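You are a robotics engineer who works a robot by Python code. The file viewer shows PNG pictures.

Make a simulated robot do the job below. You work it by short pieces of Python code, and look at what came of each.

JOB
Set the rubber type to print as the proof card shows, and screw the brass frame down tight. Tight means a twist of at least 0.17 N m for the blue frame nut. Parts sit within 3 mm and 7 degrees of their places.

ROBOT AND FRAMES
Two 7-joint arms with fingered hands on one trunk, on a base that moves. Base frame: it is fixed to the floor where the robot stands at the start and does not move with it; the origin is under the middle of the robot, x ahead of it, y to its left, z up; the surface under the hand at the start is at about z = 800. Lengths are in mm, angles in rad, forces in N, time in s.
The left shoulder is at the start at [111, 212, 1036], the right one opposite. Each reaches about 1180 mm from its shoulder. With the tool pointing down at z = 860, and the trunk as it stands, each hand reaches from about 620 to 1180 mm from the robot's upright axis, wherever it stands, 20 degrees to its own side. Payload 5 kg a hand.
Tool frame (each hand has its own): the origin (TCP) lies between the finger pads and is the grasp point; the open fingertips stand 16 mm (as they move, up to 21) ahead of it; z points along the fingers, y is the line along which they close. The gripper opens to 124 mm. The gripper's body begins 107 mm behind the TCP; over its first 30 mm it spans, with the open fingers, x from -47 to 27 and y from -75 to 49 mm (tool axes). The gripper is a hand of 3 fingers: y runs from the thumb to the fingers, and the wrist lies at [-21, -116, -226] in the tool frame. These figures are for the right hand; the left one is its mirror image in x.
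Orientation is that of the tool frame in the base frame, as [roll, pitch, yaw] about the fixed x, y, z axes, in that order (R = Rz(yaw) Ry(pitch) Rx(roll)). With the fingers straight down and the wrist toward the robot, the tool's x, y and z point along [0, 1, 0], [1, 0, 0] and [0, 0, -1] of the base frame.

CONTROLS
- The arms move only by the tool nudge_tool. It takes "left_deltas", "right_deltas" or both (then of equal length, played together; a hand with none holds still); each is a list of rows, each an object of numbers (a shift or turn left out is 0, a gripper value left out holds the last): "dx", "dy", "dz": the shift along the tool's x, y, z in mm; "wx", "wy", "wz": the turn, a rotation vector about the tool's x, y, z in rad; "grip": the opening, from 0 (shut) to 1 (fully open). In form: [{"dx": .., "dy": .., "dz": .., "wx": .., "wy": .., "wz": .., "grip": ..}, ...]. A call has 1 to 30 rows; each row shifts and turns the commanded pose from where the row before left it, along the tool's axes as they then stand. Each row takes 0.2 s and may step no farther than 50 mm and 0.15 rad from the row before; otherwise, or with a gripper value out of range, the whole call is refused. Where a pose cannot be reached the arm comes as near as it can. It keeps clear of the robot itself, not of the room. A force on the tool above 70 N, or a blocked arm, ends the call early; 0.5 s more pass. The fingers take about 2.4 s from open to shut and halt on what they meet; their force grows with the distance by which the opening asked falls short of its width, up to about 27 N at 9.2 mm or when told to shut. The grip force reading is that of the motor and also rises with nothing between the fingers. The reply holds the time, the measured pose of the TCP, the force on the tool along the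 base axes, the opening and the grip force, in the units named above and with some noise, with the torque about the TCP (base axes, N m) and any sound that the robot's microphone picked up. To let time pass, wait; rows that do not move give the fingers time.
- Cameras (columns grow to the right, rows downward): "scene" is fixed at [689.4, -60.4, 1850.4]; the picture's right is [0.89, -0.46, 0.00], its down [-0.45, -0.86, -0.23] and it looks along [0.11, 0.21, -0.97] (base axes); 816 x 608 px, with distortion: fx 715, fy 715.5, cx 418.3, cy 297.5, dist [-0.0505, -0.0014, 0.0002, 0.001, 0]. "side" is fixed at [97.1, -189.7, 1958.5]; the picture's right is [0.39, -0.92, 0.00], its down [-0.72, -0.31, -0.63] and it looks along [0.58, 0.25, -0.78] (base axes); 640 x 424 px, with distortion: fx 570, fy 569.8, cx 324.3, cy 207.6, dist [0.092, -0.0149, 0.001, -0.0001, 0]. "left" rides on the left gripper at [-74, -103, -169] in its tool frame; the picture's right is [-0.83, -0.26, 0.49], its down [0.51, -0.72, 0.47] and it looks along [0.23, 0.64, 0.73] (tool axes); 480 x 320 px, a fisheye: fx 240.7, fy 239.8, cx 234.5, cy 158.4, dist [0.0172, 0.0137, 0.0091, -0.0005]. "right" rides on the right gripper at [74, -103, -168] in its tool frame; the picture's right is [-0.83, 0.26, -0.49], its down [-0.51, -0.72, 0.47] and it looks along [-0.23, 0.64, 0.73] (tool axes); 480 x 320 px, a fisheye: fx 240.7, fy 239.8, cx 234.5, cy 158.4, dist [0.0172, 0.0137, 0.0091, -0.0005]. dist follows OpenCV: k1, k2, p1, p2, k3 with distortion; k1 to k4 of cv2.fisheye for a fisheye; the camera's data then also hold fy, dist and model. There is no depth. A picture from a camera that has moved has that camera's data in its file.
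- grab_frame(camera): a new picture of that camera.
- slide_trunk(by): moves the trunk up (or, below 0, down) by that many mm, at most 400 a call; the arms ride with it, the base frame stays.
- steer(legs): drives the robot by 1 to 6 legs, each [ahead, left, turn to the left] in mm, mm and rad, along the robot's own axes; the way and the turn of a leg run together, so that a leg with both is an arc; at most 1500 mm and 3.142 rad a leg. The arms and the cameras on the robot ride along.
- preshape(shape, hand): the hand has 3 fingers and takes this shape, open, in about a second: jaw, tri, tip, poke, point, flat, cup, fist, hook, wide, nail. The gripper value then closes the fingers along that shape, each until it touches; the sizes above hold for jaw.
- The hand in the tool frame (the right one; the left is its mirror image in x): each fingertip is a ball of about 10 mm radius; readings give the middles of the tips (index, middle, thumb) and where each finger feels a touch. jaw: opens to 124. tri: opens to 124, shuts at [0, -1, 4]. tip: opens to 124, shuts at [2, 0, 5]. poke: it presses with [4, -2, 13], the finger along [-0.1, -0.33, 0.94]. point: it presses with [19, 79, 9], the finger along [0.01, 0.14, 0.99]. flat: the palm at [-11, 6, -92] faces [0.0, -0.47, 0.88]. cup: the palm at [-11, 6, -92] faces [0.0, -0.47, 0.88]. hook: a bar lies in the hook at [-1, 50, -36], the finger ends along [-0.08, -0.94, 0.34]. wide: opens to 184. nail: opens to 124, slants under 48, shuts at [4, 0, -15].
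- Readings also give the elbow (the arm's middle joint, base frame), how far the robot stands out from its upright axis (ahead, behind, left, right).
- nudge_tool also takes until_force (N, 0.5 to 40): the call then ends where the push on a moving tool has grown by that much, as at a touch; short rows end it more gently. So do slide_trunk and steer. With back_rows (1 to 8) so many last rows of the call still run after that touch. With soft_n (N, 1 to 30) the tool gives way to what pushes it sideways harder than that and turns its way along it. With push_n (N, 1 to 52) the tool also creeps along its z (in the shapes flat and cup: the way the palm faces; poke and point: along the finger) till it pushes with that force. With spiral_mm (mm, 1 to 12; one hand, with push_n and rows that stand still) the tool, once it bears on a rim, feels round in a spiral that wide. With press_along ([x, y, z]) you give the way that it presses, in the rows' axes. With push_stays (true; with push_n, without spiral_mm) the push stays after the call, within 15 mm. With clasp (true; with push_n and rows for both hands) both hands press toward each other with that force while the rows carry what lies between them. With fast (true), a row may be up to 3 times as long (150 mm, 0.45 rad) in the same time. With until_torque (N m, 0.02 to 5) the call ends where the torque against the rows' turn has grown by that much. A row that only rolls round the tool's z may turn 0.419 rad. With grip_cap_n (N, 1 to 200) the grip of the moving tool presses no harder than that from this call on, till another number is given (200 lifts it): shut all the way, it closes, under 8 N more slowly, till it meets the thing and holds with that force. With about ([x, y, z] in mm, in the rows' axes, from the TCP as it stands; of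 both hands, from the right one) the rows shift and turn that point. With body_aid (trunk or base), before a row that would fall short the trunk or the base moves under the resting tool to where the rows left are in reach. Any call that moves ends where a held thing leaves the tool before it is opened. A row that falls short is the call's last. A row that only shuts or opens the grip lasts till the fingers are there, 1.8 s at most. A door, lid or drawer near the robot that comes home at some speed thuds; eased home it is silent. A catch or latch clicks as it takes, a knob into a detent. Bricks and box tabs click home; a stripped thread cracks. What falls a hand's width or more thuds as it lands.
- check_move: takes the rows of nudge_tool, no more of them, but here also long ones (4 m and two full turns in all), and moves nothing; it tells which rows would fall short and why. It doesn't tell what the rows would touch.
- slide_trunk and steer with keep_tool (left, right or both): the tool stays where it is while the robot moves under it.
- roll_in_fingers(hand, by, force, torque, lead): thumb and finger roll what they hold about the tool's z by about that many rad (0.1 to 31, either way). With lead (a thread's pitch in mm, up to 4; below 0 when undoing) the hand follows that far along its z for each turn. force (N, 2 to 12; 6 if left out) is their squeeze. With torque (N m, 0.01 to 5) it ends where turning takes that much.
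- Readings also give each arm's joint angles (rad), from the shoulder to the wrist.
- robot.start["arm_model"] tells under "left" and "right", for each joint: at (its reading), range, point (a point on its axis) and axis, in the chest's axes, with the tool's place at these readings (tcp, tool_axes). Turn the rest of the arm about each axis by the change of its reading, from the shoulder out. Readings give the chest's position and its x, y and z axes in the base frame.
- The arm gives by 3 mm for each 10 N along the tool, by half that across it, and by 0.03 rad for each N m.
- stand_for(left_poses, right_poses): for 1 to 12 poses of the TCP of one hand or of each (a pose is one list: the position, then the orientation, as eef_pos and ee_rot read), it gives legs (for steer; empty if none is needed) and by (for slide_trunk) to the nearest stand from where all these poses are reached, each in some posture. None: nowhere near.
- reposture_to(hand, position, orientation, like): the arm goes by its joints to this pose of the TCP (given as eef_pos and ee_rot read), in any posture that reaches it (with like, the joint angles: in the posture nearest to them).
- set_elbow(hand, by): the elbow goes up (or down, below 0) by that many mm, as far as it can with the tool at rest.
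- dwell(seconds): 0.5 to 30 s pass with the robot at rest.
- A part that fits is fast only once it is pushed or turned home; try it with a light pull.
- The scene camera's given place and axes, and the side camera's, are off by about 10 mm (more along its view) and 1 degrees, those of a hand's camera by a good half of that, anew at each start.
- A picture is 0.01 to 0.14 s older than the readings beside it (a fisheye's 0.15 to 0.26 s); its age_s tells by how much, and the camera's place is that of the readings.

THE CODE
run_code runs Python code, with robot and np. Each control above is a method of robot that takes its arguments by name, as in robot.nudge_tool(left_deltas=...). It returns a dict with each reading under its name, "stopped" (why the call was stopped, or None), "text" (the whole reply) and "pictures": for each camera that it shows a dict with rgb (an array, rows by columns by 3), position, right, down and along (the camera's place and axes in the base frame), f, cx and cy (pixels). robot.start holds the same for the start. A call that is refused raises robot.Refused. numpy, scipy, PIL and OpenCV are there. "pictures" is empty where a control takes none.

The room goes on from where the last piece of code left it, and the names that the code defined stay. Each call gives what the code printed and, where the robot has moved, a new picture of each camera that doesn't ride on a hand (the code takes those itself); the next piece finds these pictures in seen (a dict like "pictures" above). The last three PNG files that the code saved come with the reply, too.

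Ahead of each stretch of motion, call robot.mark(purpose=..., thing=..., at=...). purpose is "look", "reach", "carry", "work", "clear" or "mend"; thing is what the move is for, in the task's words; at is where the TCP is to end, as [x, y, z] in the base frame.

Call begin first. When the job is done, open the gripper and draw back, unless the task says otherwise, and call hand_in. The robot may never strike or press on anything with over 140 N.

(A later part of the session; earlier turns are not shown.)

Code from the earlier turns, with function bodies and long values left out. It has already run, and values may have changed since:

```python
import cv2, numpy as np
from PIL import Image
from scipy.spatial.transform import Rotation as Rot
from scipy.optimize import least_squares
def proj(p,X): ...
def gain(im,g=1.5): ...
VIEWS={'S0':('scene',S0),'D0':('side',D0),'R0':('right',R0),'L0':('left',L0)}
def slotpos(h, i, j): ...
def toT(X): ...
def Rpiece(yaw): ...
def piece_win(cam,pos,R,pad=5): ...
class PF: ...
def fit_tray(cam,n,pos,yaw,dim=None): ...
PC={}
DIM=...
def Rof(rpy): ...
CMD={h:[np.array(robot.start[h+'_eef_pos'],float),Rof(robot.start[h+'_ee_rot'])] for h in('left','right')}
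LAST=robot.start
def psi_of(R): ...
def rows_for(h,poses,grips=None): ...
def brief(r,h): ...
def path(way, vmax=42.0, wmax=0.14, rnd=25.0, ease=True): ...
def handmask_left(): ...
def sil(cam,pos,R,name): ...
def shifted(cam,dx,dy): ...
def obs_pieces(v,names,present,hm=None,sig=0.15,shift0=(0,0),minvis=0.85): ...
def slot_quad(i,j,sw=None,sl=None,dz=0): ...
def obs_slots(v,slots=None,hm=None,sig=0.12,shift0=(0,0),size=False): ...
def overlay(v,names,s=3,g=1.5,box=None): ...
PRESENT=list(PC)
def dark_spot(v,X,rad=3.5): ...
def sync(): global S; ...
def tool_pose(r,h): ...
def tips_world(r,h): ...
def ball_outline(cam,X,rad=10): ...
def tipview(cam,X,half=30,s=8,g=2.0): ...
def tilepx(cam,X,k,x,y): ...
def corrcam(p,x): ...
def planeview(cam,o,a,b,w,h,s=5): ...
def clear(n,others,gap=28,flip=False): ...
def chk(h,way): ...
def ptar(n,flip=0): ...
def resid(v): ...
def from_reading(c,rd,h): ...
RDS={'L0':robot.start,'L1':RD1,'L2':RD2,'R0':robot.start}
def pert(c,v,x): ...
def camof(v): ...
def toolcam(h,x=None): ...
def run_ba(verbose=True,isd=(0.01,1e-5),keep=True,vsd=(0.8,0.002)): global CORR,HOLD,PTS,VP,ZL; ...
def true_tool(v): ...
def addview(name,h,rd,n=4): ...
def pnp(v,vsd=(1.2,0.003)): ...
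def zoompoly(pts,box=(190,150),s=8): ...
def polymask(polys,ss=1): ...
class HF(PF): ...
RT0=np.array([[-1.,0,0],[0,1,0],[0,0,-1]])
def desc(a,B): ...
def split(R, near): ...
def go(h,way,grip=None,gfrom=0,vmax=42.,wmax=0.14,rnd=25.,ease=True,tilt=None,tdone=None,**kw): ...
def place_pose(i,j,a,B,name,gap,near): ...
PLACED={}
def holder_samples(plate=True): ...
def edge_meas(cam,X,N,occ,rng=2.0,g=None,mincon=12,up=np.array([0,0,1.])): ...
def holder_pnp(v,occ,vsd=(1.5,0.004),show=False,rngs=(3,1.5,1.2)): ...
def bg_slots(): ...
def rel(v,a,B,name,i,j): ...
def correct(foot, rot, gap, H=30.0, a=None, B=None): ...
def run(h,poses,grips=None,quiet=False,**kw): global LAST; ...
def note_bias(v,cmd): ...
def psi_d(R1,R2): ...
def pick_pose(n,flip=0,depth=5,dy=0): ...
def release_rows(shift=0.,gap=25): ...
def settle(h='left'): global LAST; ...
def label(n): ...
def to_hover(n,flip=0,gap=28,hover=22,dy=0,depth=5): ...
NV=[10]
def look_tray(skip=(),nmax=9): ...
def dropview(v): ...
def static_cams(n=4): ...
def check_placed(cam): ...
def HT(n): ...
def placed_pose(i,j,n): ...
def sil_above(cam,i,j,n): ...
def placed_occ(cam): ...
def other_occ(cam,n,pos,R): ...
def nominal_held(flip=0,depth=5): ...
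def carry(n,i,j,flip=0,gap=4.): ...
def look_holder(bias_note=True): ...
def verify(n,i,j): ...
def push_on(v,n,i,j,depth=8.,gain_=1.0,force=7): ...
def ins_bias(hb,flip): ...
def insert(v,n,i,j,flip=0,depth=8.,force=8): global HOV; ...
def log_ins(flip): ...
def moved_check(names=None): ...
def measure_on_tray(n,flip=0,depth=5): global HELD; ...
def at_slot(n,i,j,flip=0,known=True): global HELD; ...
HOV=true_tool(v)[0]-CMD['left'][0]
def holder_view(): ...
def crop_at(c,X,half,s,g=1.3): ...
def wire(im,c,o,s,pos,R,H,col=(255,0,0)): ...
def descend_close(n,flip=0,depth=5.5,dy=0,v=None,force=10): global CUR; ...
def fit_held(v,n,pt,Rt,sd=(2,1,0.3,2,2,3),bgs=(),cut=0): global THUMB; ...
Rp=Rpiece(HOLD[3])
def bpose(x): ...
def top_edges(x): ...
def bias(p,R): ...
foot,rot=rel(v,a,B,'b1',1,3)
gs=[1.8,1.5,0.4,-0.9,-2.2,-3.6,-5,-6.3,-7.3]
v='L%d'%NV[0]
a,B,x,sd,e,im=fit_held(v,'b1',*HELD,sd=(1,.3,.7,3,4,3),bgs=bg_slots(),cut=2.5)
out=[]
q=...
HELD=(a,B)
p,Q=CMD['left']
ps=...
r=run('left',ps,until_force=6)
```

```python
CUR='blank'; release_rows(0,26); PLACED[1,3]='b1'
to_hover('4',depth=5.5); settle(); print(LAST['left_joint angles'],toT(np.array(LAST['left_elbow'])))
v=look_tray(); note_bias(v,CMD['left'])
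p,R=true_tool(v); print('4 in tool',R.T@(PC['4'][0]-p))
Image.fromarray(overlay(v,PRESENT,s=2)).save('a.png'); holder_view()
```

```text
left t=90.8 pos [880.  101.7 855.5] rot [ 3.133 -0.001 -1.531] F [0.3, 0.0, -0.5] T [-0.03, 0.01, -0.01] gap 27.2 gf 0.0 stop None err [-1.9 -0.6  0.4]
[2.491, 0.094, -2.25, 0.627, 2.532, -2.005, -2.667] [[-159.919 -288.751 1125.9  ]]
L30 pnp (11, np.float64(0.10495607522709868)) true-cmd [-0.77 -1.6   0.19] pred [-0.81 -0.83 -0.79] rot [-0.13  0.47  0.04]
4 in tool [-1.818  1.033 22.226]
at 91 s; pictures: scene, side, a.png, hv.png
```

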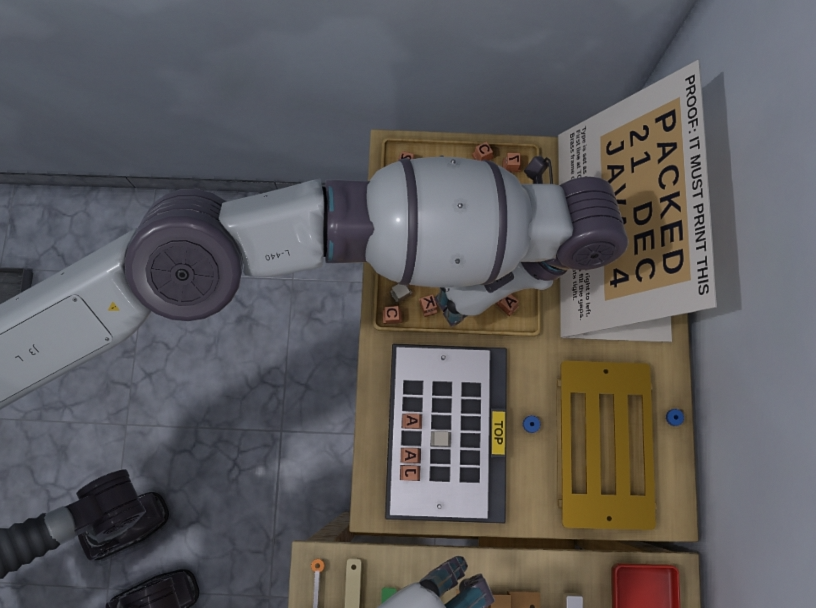

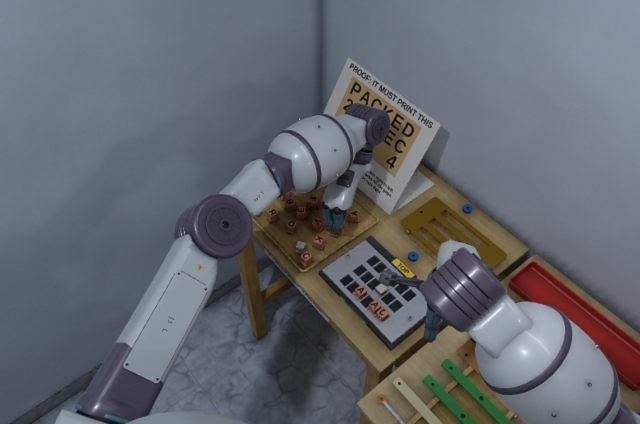

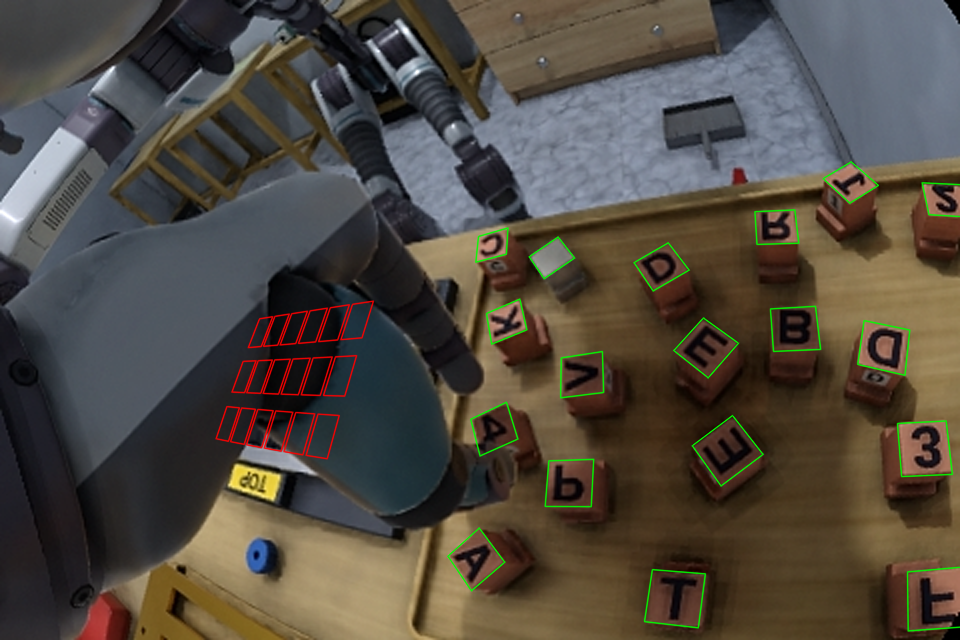

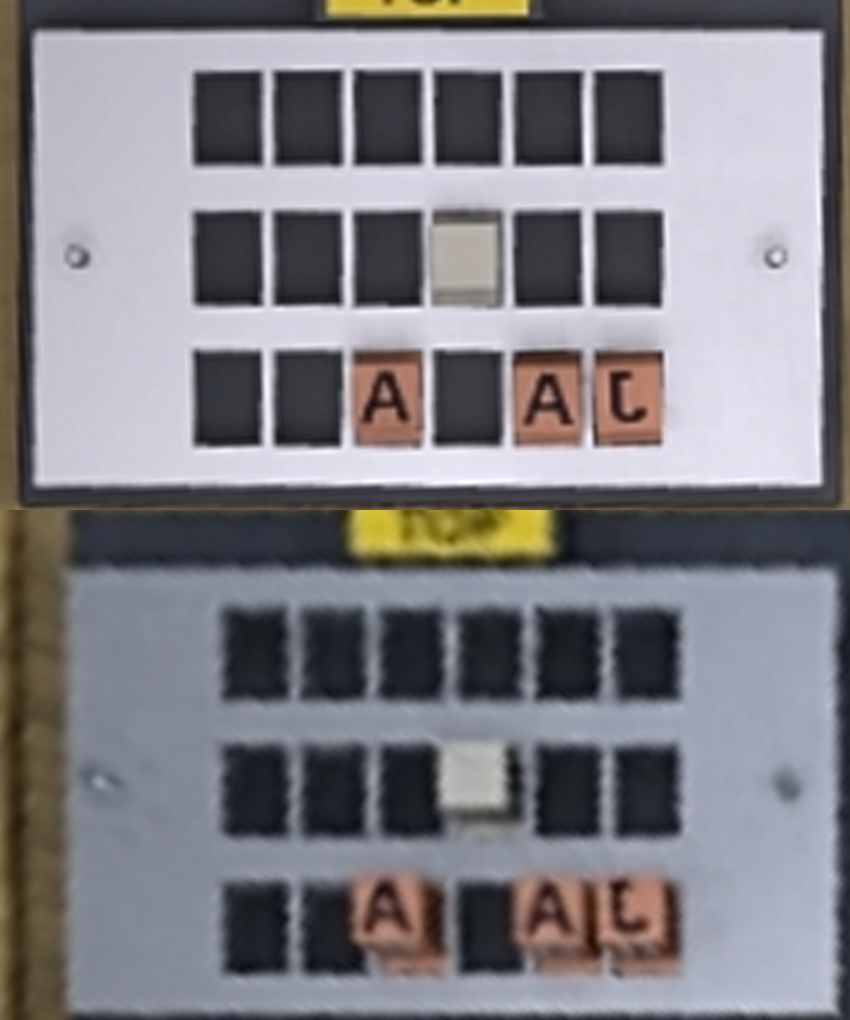

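```python
def nominal_held(flip=0,depth=5):
    B=Rot.from_rotvec(np.radians([1.2,0.6,3.9])).as_matrix()@RT0
    if flip: B=B@np.diag([-1,-1,1.])
    return np.array([-0.9,1.4,4.0-depth]),B
def at_slot(n,i,j,flip=0,known=True,gap=5.5):
    global HELD
    if carry(n,i,j,flip,gap=gap) is None: return None
    settle(); v=look_holder(); a0=HELD[0].copy()
    if known: a0[1]=0.5*(a0[1]+1.4); a0[2]+=0.4
    a,B,x,sd,e,im=fit_held(v,n,a0,HELD[1],sd=(.7,.3,.6,2,2,1.5) if known else (2,.3,.9,2,2,2),bgs=bg_slots()); print(desc(a,B),x.round(2),'e',round(e,1),LAST['left_touch']); HELD=(a,B)
    print('foot',*rel(v,a,B,n,i,j)); Image.fromarray(im).save('h.png'); return v
def verify(n,i,j):
    global VER
    v=look_holder(False); foot,rot=rel(v,*HELD,n,i,j)
    a,B,x,sd,e,im=fit_held(v,n,*HELD,sd=(1.2,.6,1,3,3,2.5),bgs=bg_slots(),cut=float(np.clip(-foot[2]-0.7,0,9.7)))
    f2,r2=rel(v,a,B,n,i,j); F=Rpiece(HOLD[3]).T@np.array(LAST['left_contact_force'])
    print('in hand',x[:6].round(1),'e',round(e,1),'foot',foot.round(1),f2.round(1),r2.round(1),'F',F.round(1)); VER=(v,foot,f2,F)
    Image.fromarray(np.hstack([im,cv2.resize(gain(VIEWS[v][1]['rgb'][160:260,200:300],1.6),(400,400),interpolation=cv2.INTER_CUBIC)])).save('v.png')
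    return foot[2]<-6 and f2[2]<-5.5 and np.abs(x[:3]).max()<2 and np.abs(x[3:6]).max()<6
g,psi=pick_pose('4',0,5.5); t=chk('left',[(g,psi)]); print(t[:200])
if t.startswith('every') and descend_close('4',0,5.5,0,v):
    measure_on_tray('4',0,5.5); v=at_slot('4',2,0)
```

```text
every row is in reach
left fingertips at the last pose, as now bent (base frame): [[856.0, 103.0, 825.0], [885.0, 90.0, 888.0], [905.0, 102.0, 828.0]]
left t=94.2 pos [882.1 102.5 830.7] rot [ 3.133 -0.001 -1.531] F [0.0, 0.3, -0.1] T [-0.01, -0.01, 0.03] gap 14.6 gf 9.8 stop None err [ 0.2 -0.4 -0.8]
[[-2.6, 16.0, 4.3], [11.9, -4.3, -63.0], [0.1, -19.3, 3.1]] [[-2.4, 8.7, 5.5], None, [-1.0, -11.8, 3.2]]
L31 pnp (11, np.float64(0.11961561890111415)) true-cmd [ 0.62 -1.19 -0.56] pred [-0.78 -1.36 -0.13] rot [-0.14  0.46  0.08]
before top [-0.74  2.62 -2.1 ] foot [-0.8   2.37 27.9 ] rot [ 0.5 -0.1  3.6] 
now top [-0.82  0.26 -2.05] foot [-1.41 -0.25 27.94] rot [ 0.9 -1.2  4.5] e 5.2
left t=99.5 pos [752.8  25.9 852.7] rot [ 3.125 -0.02   1.166] F [0.5, 0.4, -0.4] T [0.04, 0.02, 0.02] gap 15.3 gf 10.0 stop None err [-1.3  0.7 -1.6]
L32 595 (0.12, array([0.08, 0.05, 0.13])) true-cmd [-1.04  1.78  0.02] pred [-0.99  0.79  1.3 ] rot [-0.12  0.13 -0.08]
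top [-1.15  0.47 -0.5 ] foot [-1.16  0.06 29.5 ] rot [ 0.8 -0.   4.3] [-0.33 -0.36  1.15 -0.18  1.12 -0.2  -0.14  0.11] e 5.9 [[-3.6, 9.1, 5.2], None, [-1.4, -10.9, 3.0]]
foot [-1.067 -0.218  2.675] [0.038 0.955 0.14 ]
at 100 s; pictures: scene, side, t.png, h.png
```

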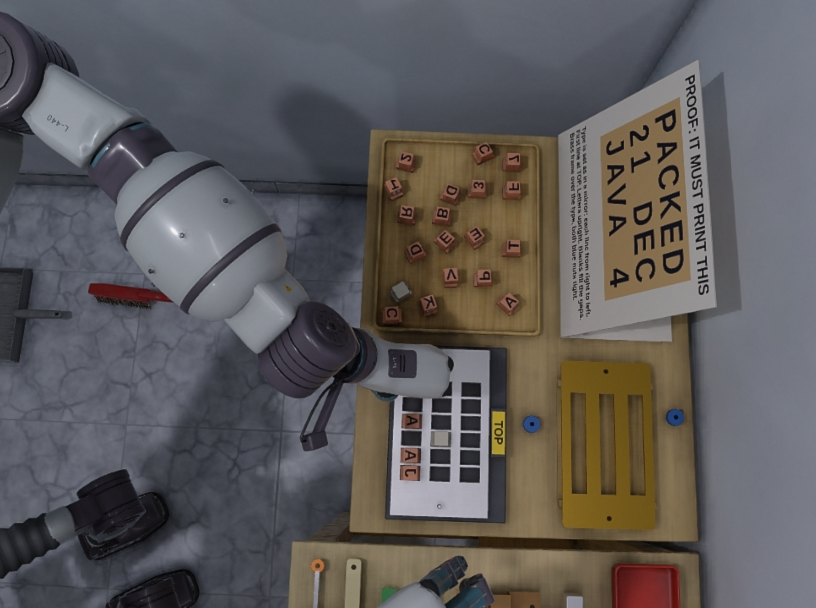

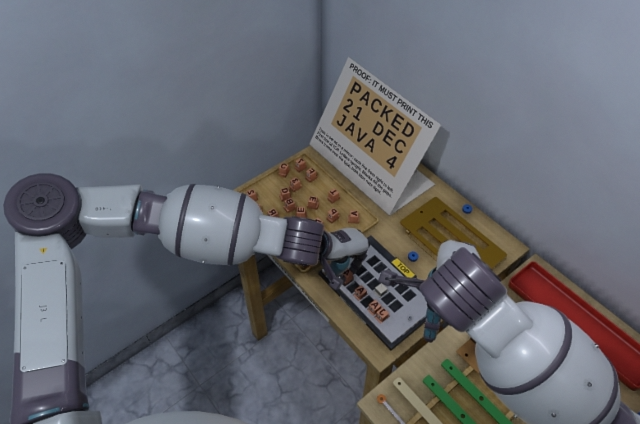

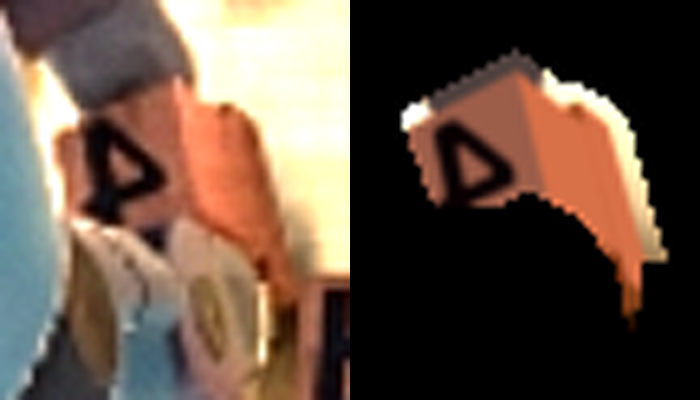

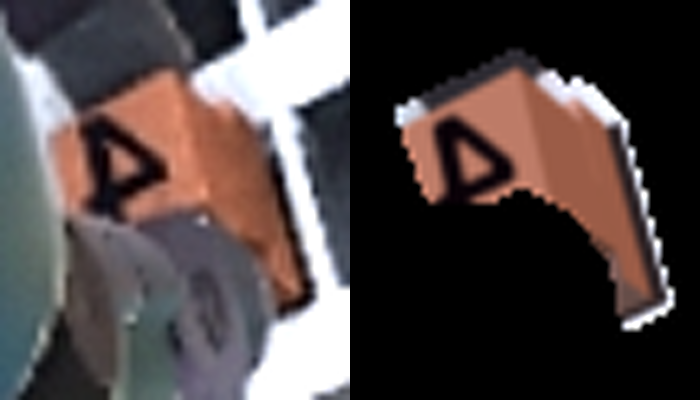

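```python
def push_on(n,i,j,depth=8.5,force=7):
    v,foot,f2,F=VER; p,Q=CMD['left']; off=0.4*foot[:2]+0.6*f2[:2]-np.clip(0.1*F[:2],-0.5,0.5)
    Rp=Rpiece(HOLD[3]); rest=max(1.5,depth+0.5*(foot[2]+f2[2])); n_=max(2,int(rest/1.4)+1)
    ps=[(p+Rp@np.r_[-off*0.8,0.4],Q),(p+Rp@np.r_[-off*1.25,0.2],Q)]+[(p+Rp@np.r_[-off*(1.25-0.35*k/n_),-rest*k/n_],Q) for k in range(1,n_+1)]
    return run('left',ps,until_force=force)
def seat(v,n,i,j,flip=0,depth=8.5):
    r=insert(v,n,i,j,flip,depth=depth); ok=verify(n,i,j); log_ins(flip)
    for k in range(2):
        if ok or np.abs(VER[2][:2]).max()>3.2: break
        r=push_on(n,i,j,depth); ok=verify(n,i,j)
    print('seated',ok,'elbow',toT(np.array(LAST['left_elbow'])).round(0)); return ok
a,B,x,sd,e,im=fit_held(v,'4',np.array([-1.0,0.25,-1.2]),HELD[1],sd=(.7,.2,.6,2,2,1.5),bgs=bg_slots()); HELD=(a,B); print(desc(a,B),rel(v,a,B,'4',2,0))
ok=seat(v,'4',2,0,depth=9)
```

```text
top [-1.3   0.19 -0.56] foot [-1.12  0.08 29.44] rot [0.2 0.3 4.1] (array([-1.109, -0.194,  2.733]), array([0.61 , 1.356, 0.317]))
left t=101.9 pos [751.9  25.7 846.9] rot [3.132 0.    1.165] F [1.4, -0.9, 6.7] T [0.0, 0.08, 0.01] gap 15.5 gf 10.2 stop None err [-1.6 -0.4  4.1]
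L33 577 (0.13, array([0.08, 0.04, 0.12])) true-cmd [-1.45  0.77  5.26] pred [-1.    1.09  0.91] rot [-0.22  0.18  0.09]
in hand [-0.1  0.6 -0.8  4.6  0.7 -0.4] e 6.0 foot [-0.  -1.2 -3.5] [-0.1 -3.1 -2.6] [-4.5  0.6  0.6] F [0.1 1.7 6.7]
left t=104.0 pos [755.3  24.8 843.1] rot [ 3.137 -0.001  1.168] F [2.5, -0.5, 2.8] T [-0.03, 0.0, 0.02] gap 15.1 gf 10.2 stop stopped in row 7 (left hand): the force on the tool changed by as much as was asked; the commanded pose now lies on the row's line, as far along as the tool got err [-0.1 -0.2 -0.1]
L34 574 (0.12, array([0.08, 0.04, 0.12])) true-cmd [-0.2   0.54  1.94] pred [-1.    1.09  0.92] rot [-0.11  0.38  0.09]
in hand [-0.2  1.3 -1.3  2.9  3.8  0. ] e 6.6 foot [-0.3  2.1 -6.4] [-2.1  1.8 -5. ] [-3.2  3.9  0.3] F [-0.7  2.4  2.8]
left t=105.5 pos [754.2  24.6 843.3] rot [3.136 0.    1.167] F [3.5, -2.4, 5.1] T [-0.02, 0.01, -0.02] gap 14.9 gf 10.0 stop None err [ 0.6 -0.1  3.4]
L35 568 (0.12, array([0.08, 0.04, 0.12])) true-cmd [0.36 0.36 4.24] pred [-1.    1.09  0.92] rot [-0.25  0.13  0.1 ]
in hand [-0.4  1.7 -2.   2.7  4.4  0.2] e 5.7 foot [ 0.8  1.3 -7.4] [-1.2  1.4 -5.3] [-2.8  4.5  0.1] F [0.5 4.2 5.1]
seated False elbow [[-343. -496. 1153.]]
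at 106 s; pictures: scene, side, v.png
```

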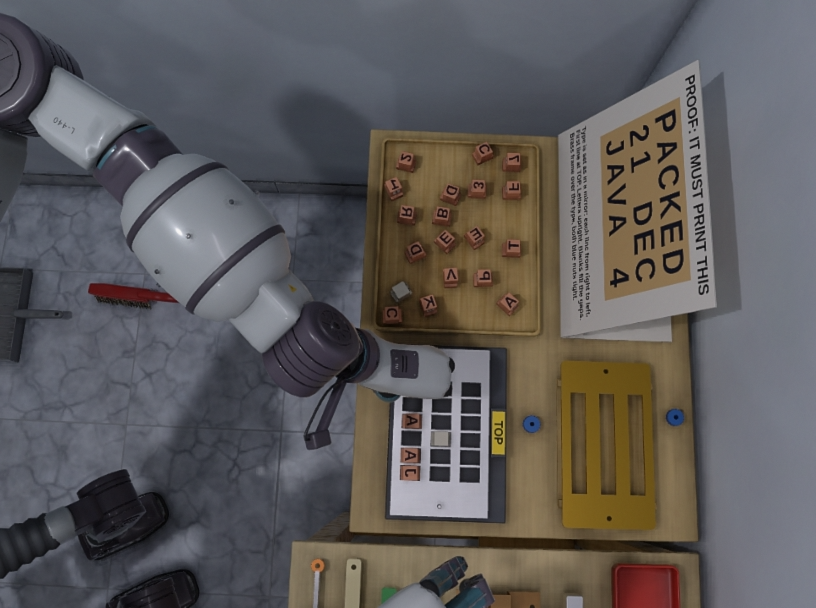

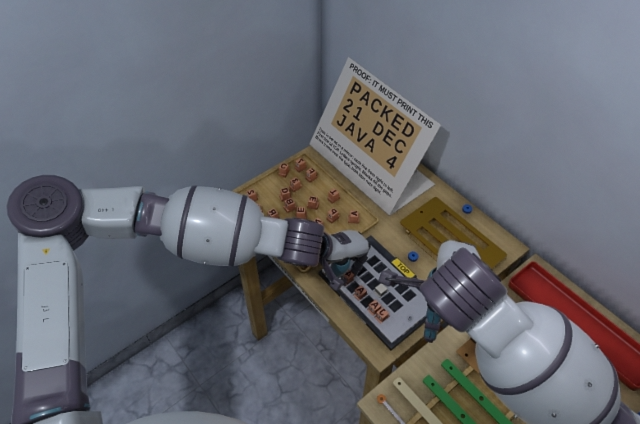

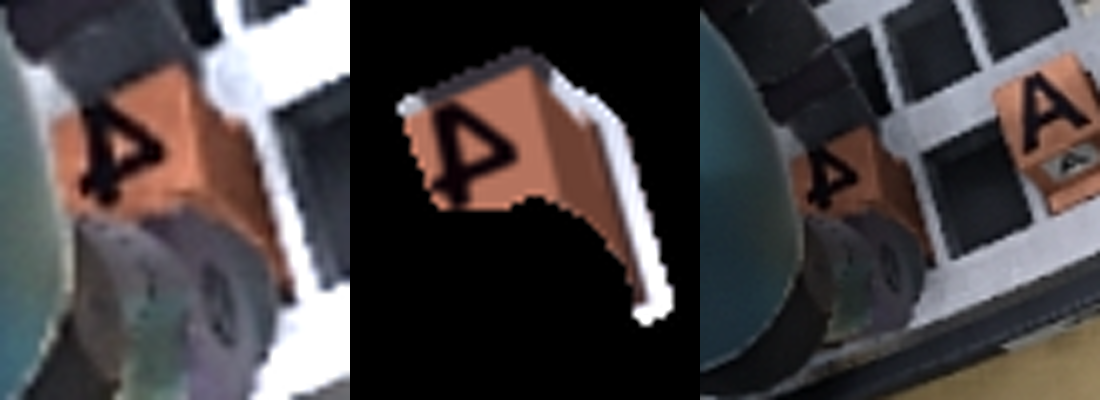

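```python
def zoom_slot(vv,i,j,pose=None,g=2.0,s=9,half=26):
    c=camof(vv); p,R=true_tool(vv); im,o=crop_at(c,p+R@[-4,0,12],half,s,g)
    cv2.polylines(im,[(((proj(c,slot_quad(i,j))-o+.5)*s-.5)*16).astype(np.int32)],True,(0,255,0),1,cv2.LINE_AA,4)
    if pose is not None: wire(im,c,o,s,p+R@pose[0],R@pose[1],pose[2])
    return im
t=[zoom_slot(k,2,0,None,2.0,13) for k in('L32','L33','L34','L35')]
Image.fromarray(np.vstack([np.hstack(t[:2]),np.hstack(t[2:])])).save('a.png')
for k in('L32','L33','L34','L35'): print(k,RDS[k]['left_fingertips'],RDS[k]['left_touch'],Rp.T@(true_tool(k)[0]-slotpos(HOLD,2,0)))
s_,d_,r_=static_cams(6)
Image.fromarray(np.hstack([crop_at(c,slotpos(HOLD,2,0)+[0,0,15],22,14,1.8)[0] for c in(d_,r_)])).save('b.png')
```

```text
L32 [[-2.6, 16.0, 4.3], [11.9, -2.4, -71.1], [-1.9, -18.9, 3.6]] [[-3.6, 9.1, 5.2], None, [-1.4, -10.9, 3.0]] [-1.688 -0.79  32.184]
L33 [[-2.3, 16.8, 6.2], [11.9, -2.4, -71.1], [-1.7, -17.7, 3.2]] [[-2.1, 9.8, 5.0], None, [-1.6, -10.5, 2.9]] [-1.132 -1.578 25.96 ]
L34 [[-2.3, 16.8, 6.2], [11.9, -2.4, -71.1], [-0.7, -18.7, 2.6]] [[-2.4, 9.8, 5.6], None, [-1.7, -10.5, 3.9]] [-1.437  1.837 23.003]
L35 [[-3.7, 17.5, 5.9], [11.9, -2.4, -71.1], [-1.7, -18.0, 3.3]] [[-1.7, 10.8, 5.1], None, [-2.6, -9.8, 3.7]] [-0.374  0.903 22.024]
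at 106 s; pictures: a.png, b.png
```

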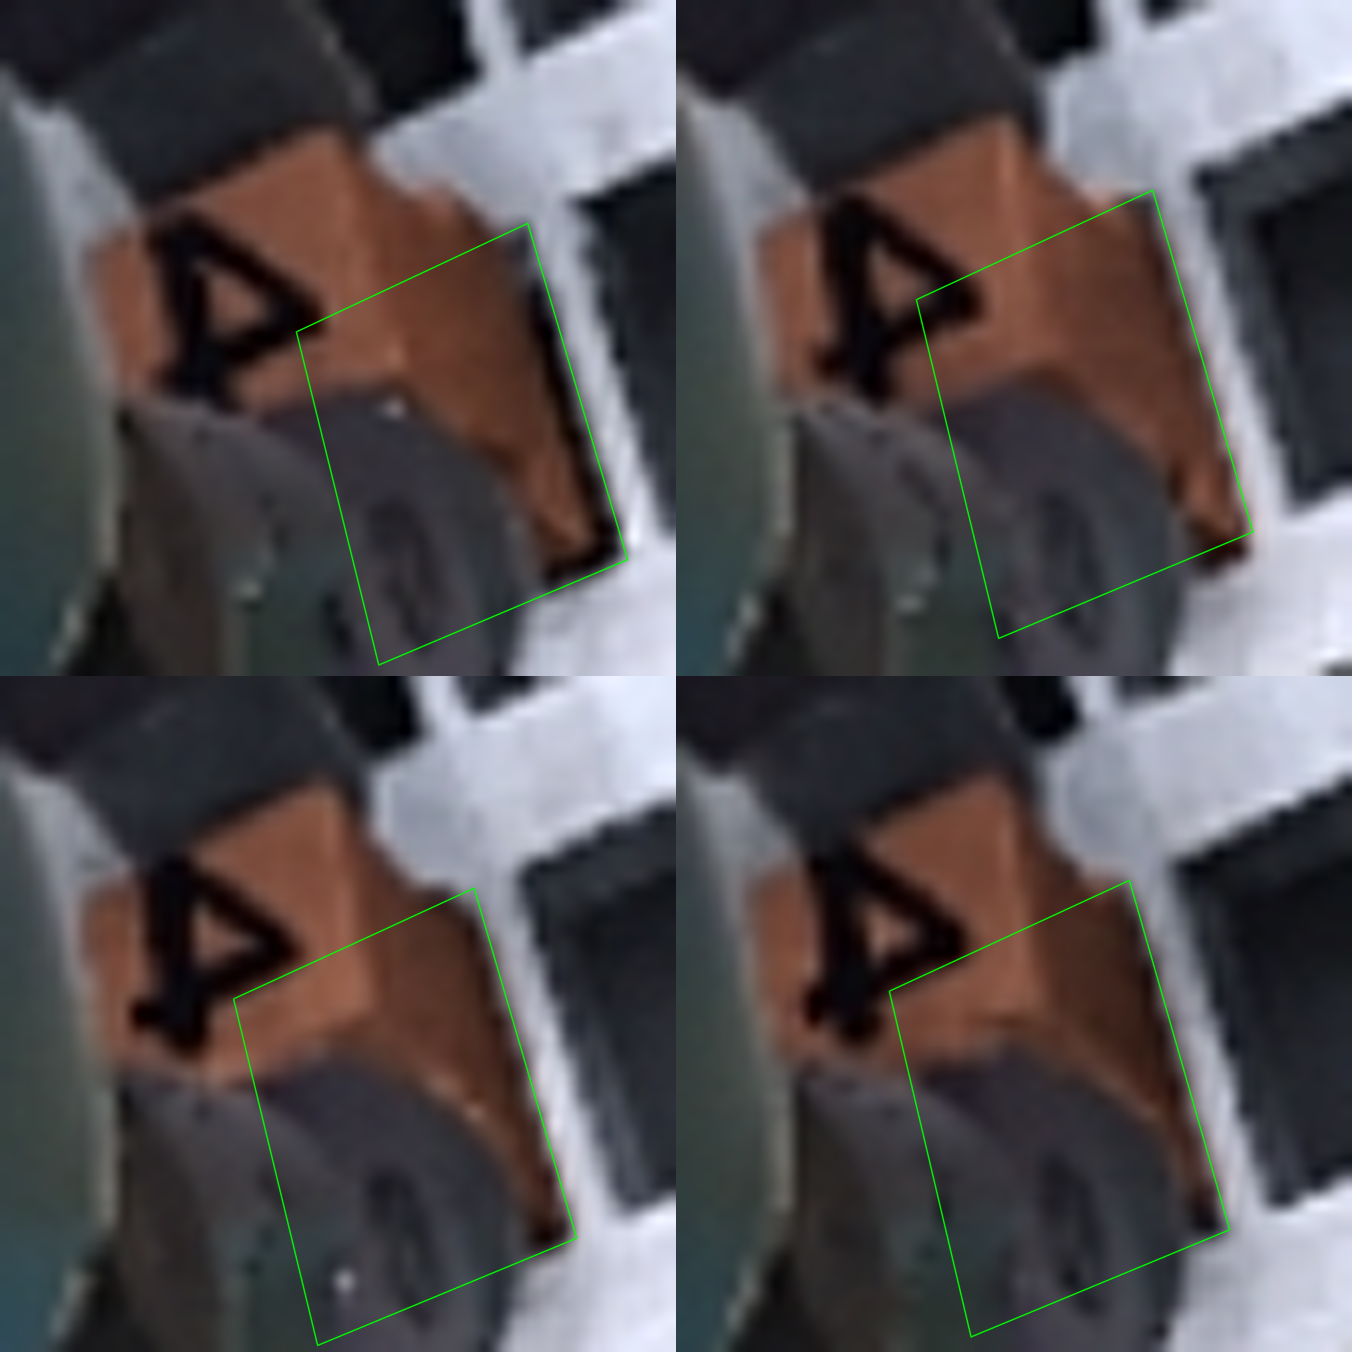

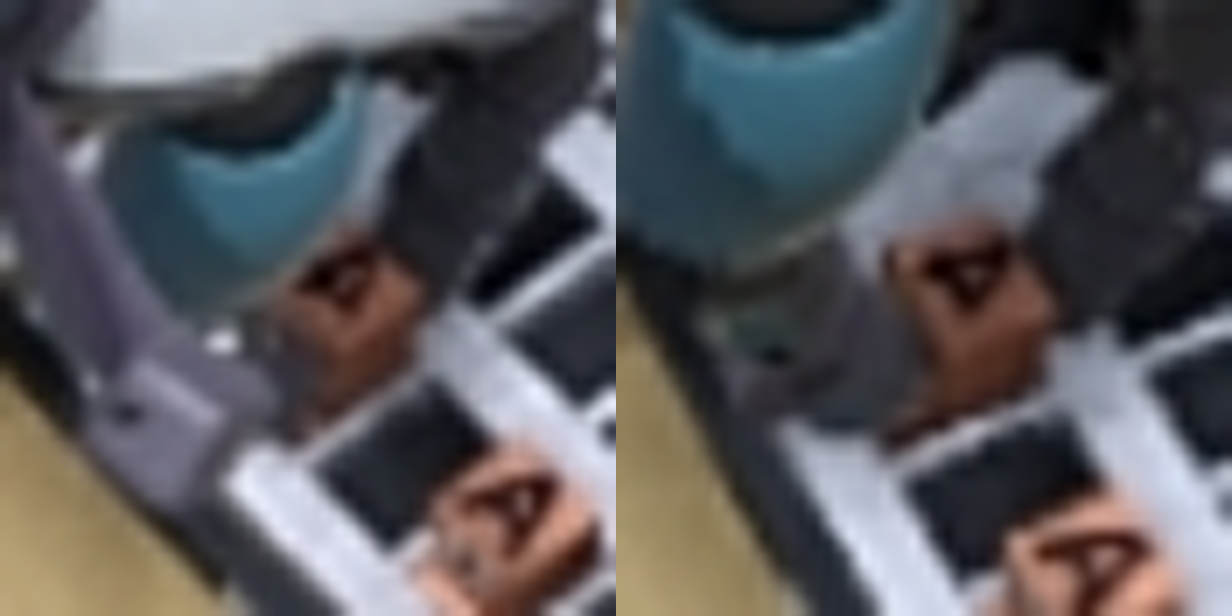

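```python
p,Q=CMD['left']; robot.mark(purpose='mend',thing='rubber type 4',at=[float(x) for x in p+[0,0,14]])
r=run('left',[(p+Rp@[-0.2*k/5,-0.5*k/5,dz],Q) for k,dz in enumerate((3,6,9,12,14),1)]); settle(); v=look_holder()
def y_prior(r=None):
    t=(r or LAST)['left_fingertips']; return 0.5*(t[0][1]+t[2][1])+1.9
a,B,x,sd,e,im=fit_held(v,'4',np.array([-1.3,y_prior(),-0.8]),HELD[1],sd=(1,.35,1,6,6,3),bgs=bg_slots()); print(desc(a,B),x.round(2),'e',round(e,1),LAST['left_touch'],LAST['left_fingertips']); print(rel(v,a,B,'4',2,0))
HELD=(a,B); Image.fromarray(im).save('h.png'); Image.fromarray(zoom_slot(v,2,0,(a,B,30),2,13)).save('a.png')
```

```text
left t=106.9 pos [753.2  24.7 855.1] rot [ 3.136 -0.001  1.164] F [0.0, -0.4, -0.1] T [-0.04, 0.0, 0.02] gap 14.9 gf 9.8 stop None err [-0.  -0.4  1.2]
L36 578 (0.13, array([0.09, 0.05, 0.13])) true-cmd [-0.24 -0.1   2.36] pred [-1.    1.09  0.92] rot [-0.19  0.26  0.09]
top [-1.4  -0.16 -2.18] foot [-0.11 -0.71 27.78] rot [1.2 2.4 5.5] [-0.1   0.39 -1.38  0.88  2.12  1.38 -0.34  1.03] e 5.5 [[-2.9, 9.4, 5.3], None, [-1.8, -11.6, 4.2]] [[-3.4, 15.1, 5.1], [11.9, -2.4, -71.1], [-1.2, -20.0, 2.6]]
(array([ 0.289, -0.458,  6.359]), array([-0.938,  2.344, -1.11 ]))
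at 107 s; pictures: scene, side, h.png, a.png
```

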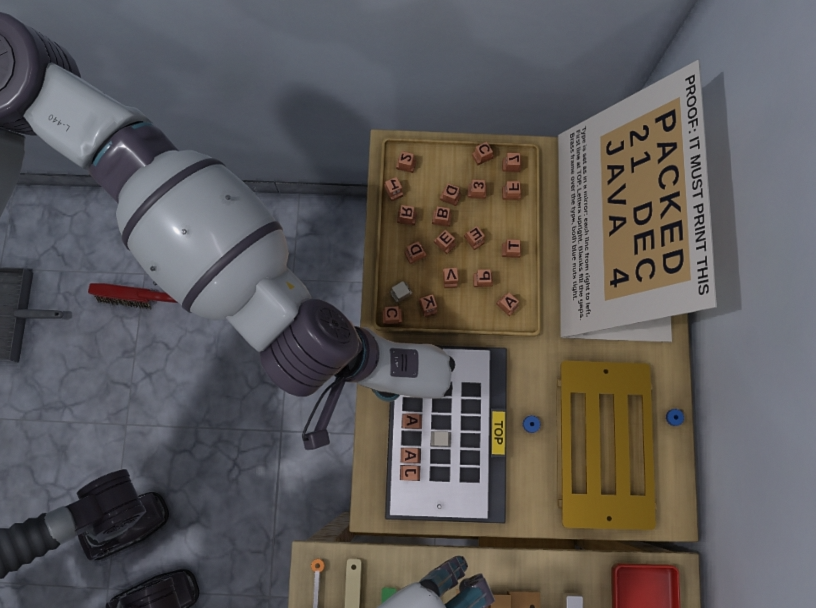

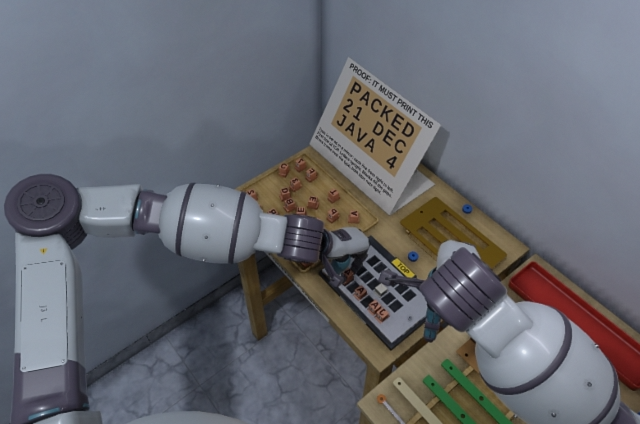

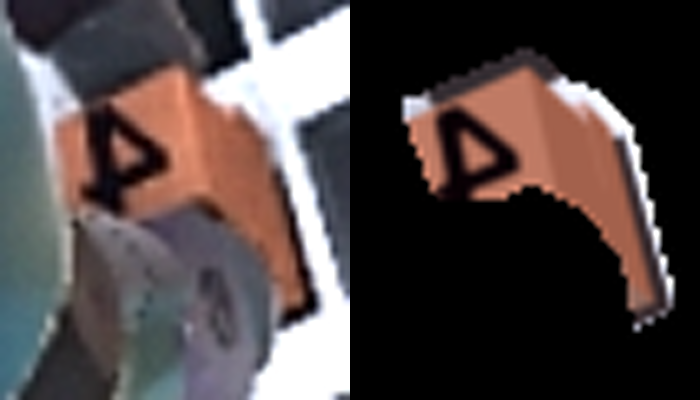

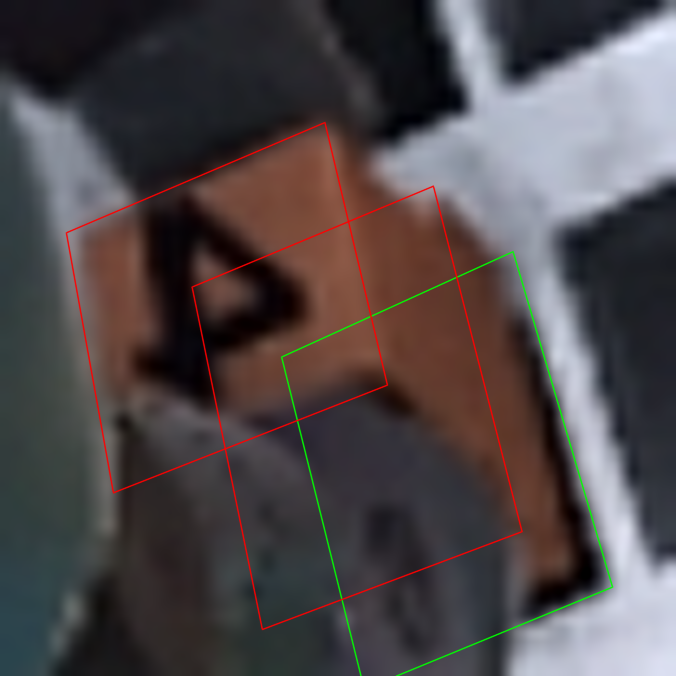

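```python
def insert(v,n,i,j,flip=0,depth=8.5,force=3.2,drift=(0.1,-0.9)):
    global HOV
    foot,rot=rel(v,*HELD,n,i,j); H=HT(n); HOV=true_tool(v)[0]-CMD['left'][0]
    q1,Q1=correct(foot,rot*0.7,0,H)
    q=q1-np.r_[drift,0.5*(0.3-HOV[2])]
    g=CMD['left'][0][2]-q[2]; gs=[]
    g=min(g,max(g-2,2.5)); gs.append(g)
    while g>-depth+1e-6:
        g=max(-depth,g-(2.0 if g>2.8 else 1.2 if g>-4.5 else 1.8)); gs.append(g)
    return run('left',[(q+[0,0,g],Q1) for g in gs],until_force=force)
r=insert(v,'4',2,0,depth=9,drift=(-0.25,0.3)); ok=verify('4',2,0); print(ok); Image.fromarray(zoom_slot(VER[0],2,0,None,2,13)).save('a.png')
```

```text
left t=109.6 pos [754.3  25.  845.9] rot [3.13  0.025 1.174] F [1.8, 0.5, 1.4] T [0.03, -0.02, -0.01] gap 15.3 gf 9.9 stop stopped in row 8 (left hand): the force on the tool changed by as much as was asked; the commanded pose now lies on the row's line, as far along as the tool got err [ 0.2 -0.7  0. ]
L37 579 (0.13, array([0.08, 0.04, 0.12])) true-cmd [0.23 0.28 0.31] pred [-0.84  0.81  1.25] rot [ 0.06  0.35 -0.17]
in hand [-0.3  0.6 -0.1  0.8  2.5 -0.1] e 5.8 foot [-0.5  0.5 -3.7] [-1.5  0.6 -3.5] [-1.5  3.3 -0.5] F [-1.3  1.4  1.4]
False
at 110 s; pictures: scene, side, v.png, a.png
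```

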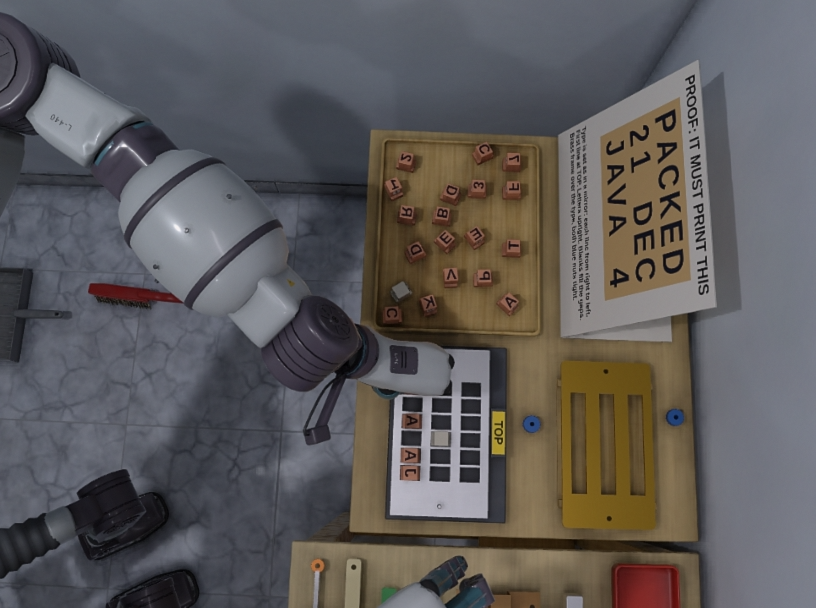

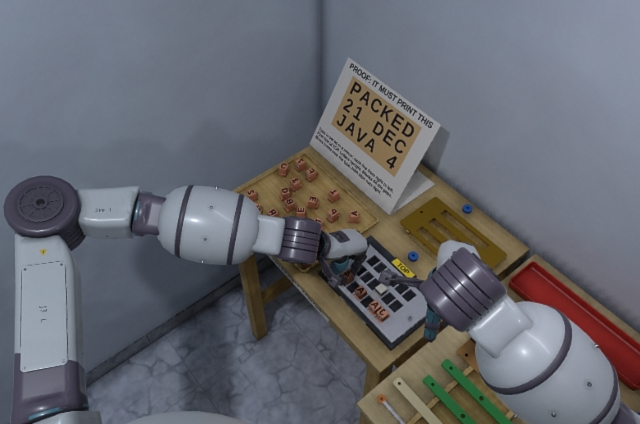

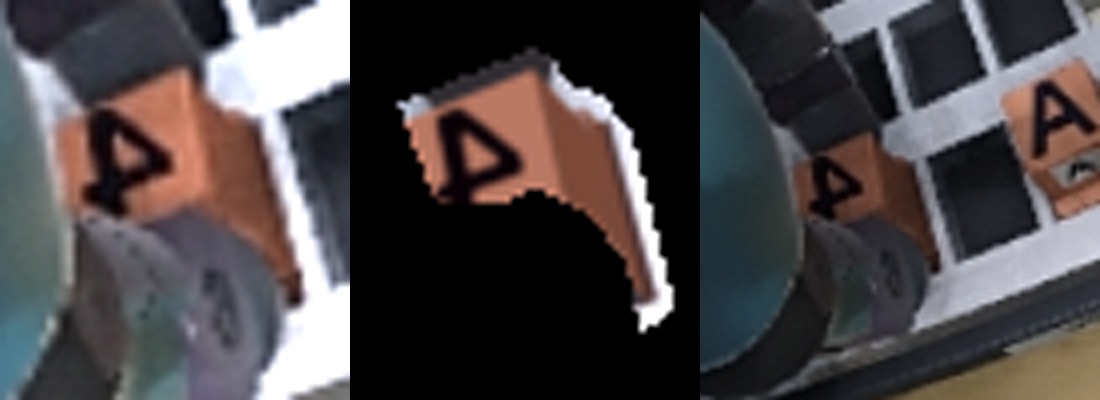

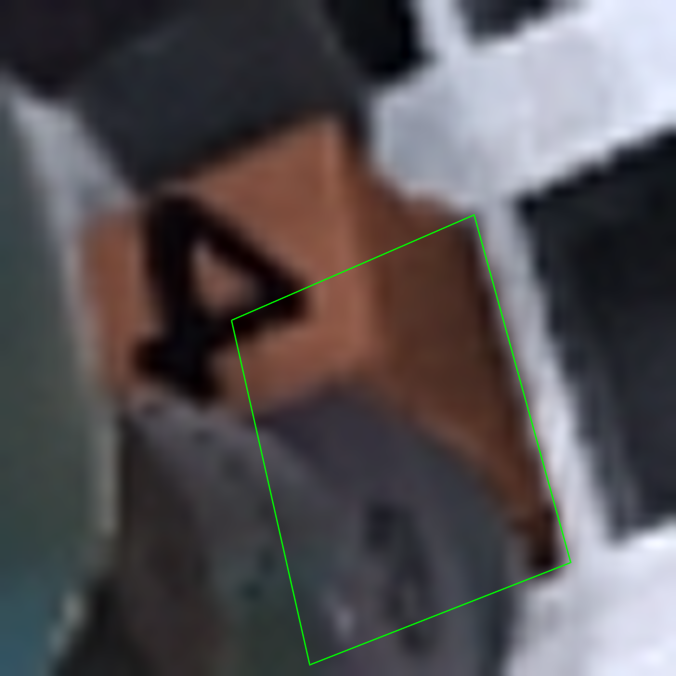

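```python
def wire2(im,c,o,s,pos,R,H):
    wire(im,c,o,s,pos,R,H)
    q=np.array([(-10,-14,-H),(10,-14,-H),(10,14,-H),(-10,14,-H)],float)@R.T+pos
    cv2.polylines(im,[(((proj(c,q)-o+.5)*s-.5)*16).astype(np.int32)],True,(0,255,255),1,cv2.LINE_AA,4)
t=[]
for vv,n in(('L3','b1'),('L3','4'),('L3','A1'),('L20','P'),('L22','C2'),('L30','D1')):
    c=camof(vv); im,o=crop_at(c,PC[n][0]-[0,0,14],24,7,2.0 if vv in('L22','L30') else 1.6); im2=im.copy(); wire2(im2,c,o,7,PC[n][0],Rpiece(PC[n][1]),HT(n)); t.append(np.hstack([im,im2]))
Image.fromarray(np.vstack([np.hstack(t[i:i+2]) for i in(0,2,4)])).save('a.png')
# fit the size on near hand views
keys=['w','d','L','H','hf']; items=[('L3','4'),('L3','A1'),('L3','P'),('L3','V'),('L20','P'),('L20','V'),('L20','E2'),('L20','E1'),('L2','P'),('L2','4'),('L2','A1')]
pfs=[(PF(camof(vv),n,PC[n][0],Rpiece(PC[n][1])),n) for vv,n in items]
def f(x):
    dm=dict(DIM); dm.update(zip(keys,x[:5])); return np.concatenate([pf.res(PC[n][0]+[0,0,x[5]-100],Rpiece(PC[n][1]),dm) for pf,n in pfs])
r=least_squares(f,[DIM[k] for k in keys]+[100],diff_step=[.01]*5+[.002],loss='soft_l1',f_scale=8,max_nfev=8); print(r.x)
```

```text
[ 19.721  19.674  27.546  29.186   9.076 100.002]
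at 110 s; pictures: a.png
```

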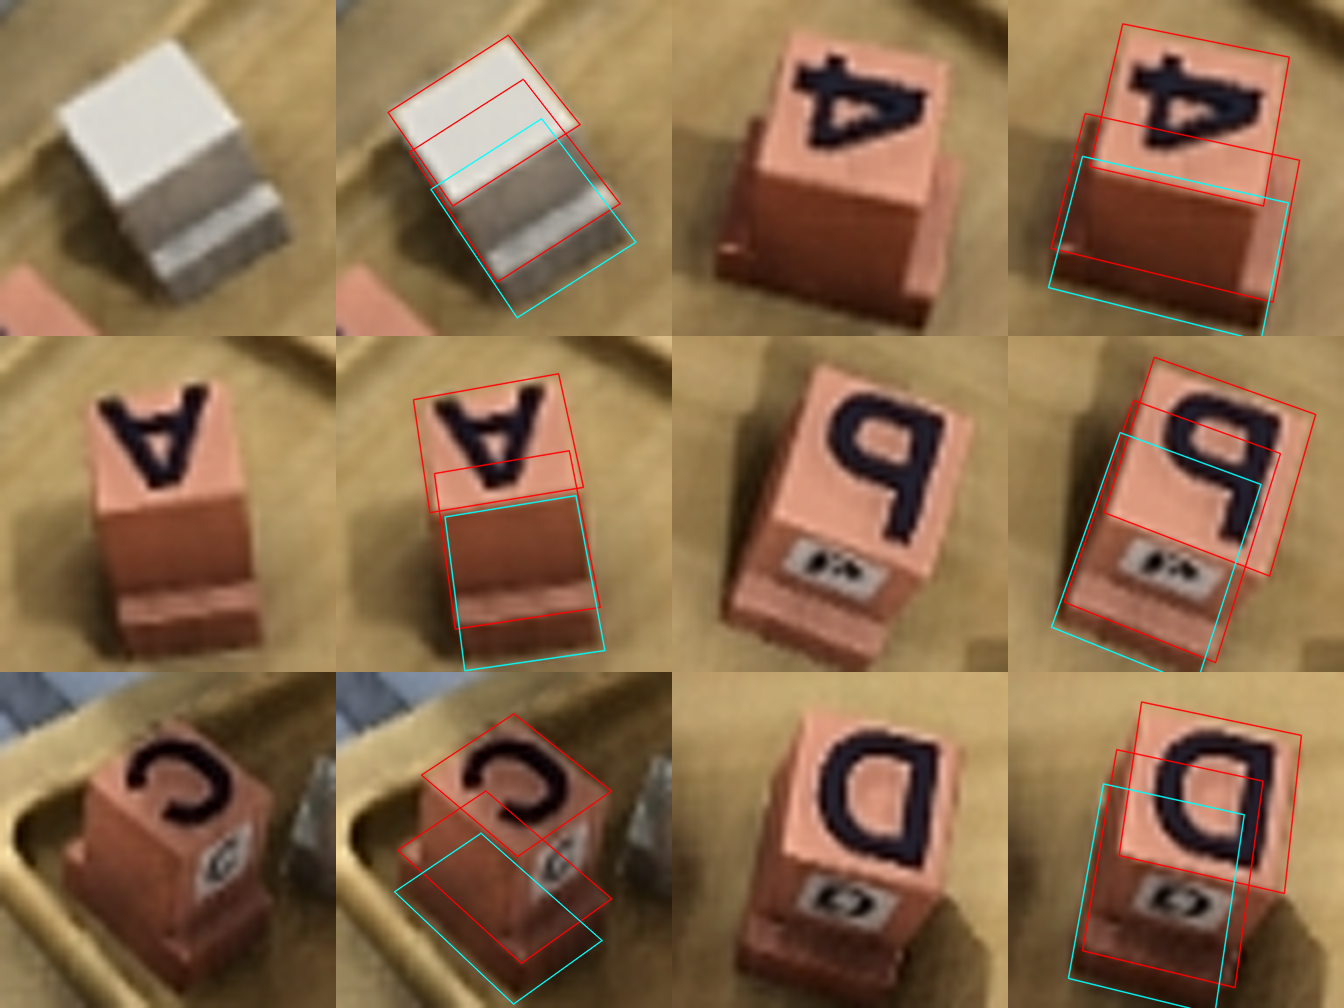

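```python
def shift_on(du,dv,rest,force=3.5,lift=1.5):
    p,Q=CMD['left']; Rp=Rpiece(HOLD[3]); off=np.array([du,dv]); n_=max(2,int(rest/1.3)+1)
    ps=[(p+Rp@np.r_[off*0.5,lift],Q),(p+Rp@np.r_[off*1.1,lift],Q),(p+Rp@np.r_[off*1.1,0.2],Q)]+[(p+Rp@np.r_[off,-rest*k/n_],Q) for k in range(1,n_+1)]
    return run('left',ps,until_force=force)
r=shift_on(-0.3,1.3,5.5); ok=verify('4',2,0); print(ok); Image.fromarray(zoom_slot(VER[0],2,0,None,1.8,13)).save('a.png')
```

```text
left t=111.5 pos [755.8  25.4 839.6] rot [3.13  0.025 1.174] F [0.2, -0.1, -0.6] T [0.01, -0.02, -0.02] gap 16.3 gf 10.3 stop None err [ 0.4  0.  -0.8]
L38 569 (0.13, array([0.08, 0.04, 0.12])) true-cmd [-0.68  0.8   0.87] pred [-0.83  0.81  1.26] rot [ 0.07  0.29 -0.17]
in hand [-0.1  0.4 -0.   0.5  2.5 -1.4] e 5.9 foot [-0.8  0.8 -8.6] [-2.   0.8 -8.5] [-1.2  3.3  0.8] F [-0.   0.2 -0.6]
True
at 112 s; pictures: scene, side, v.png, a.png
```

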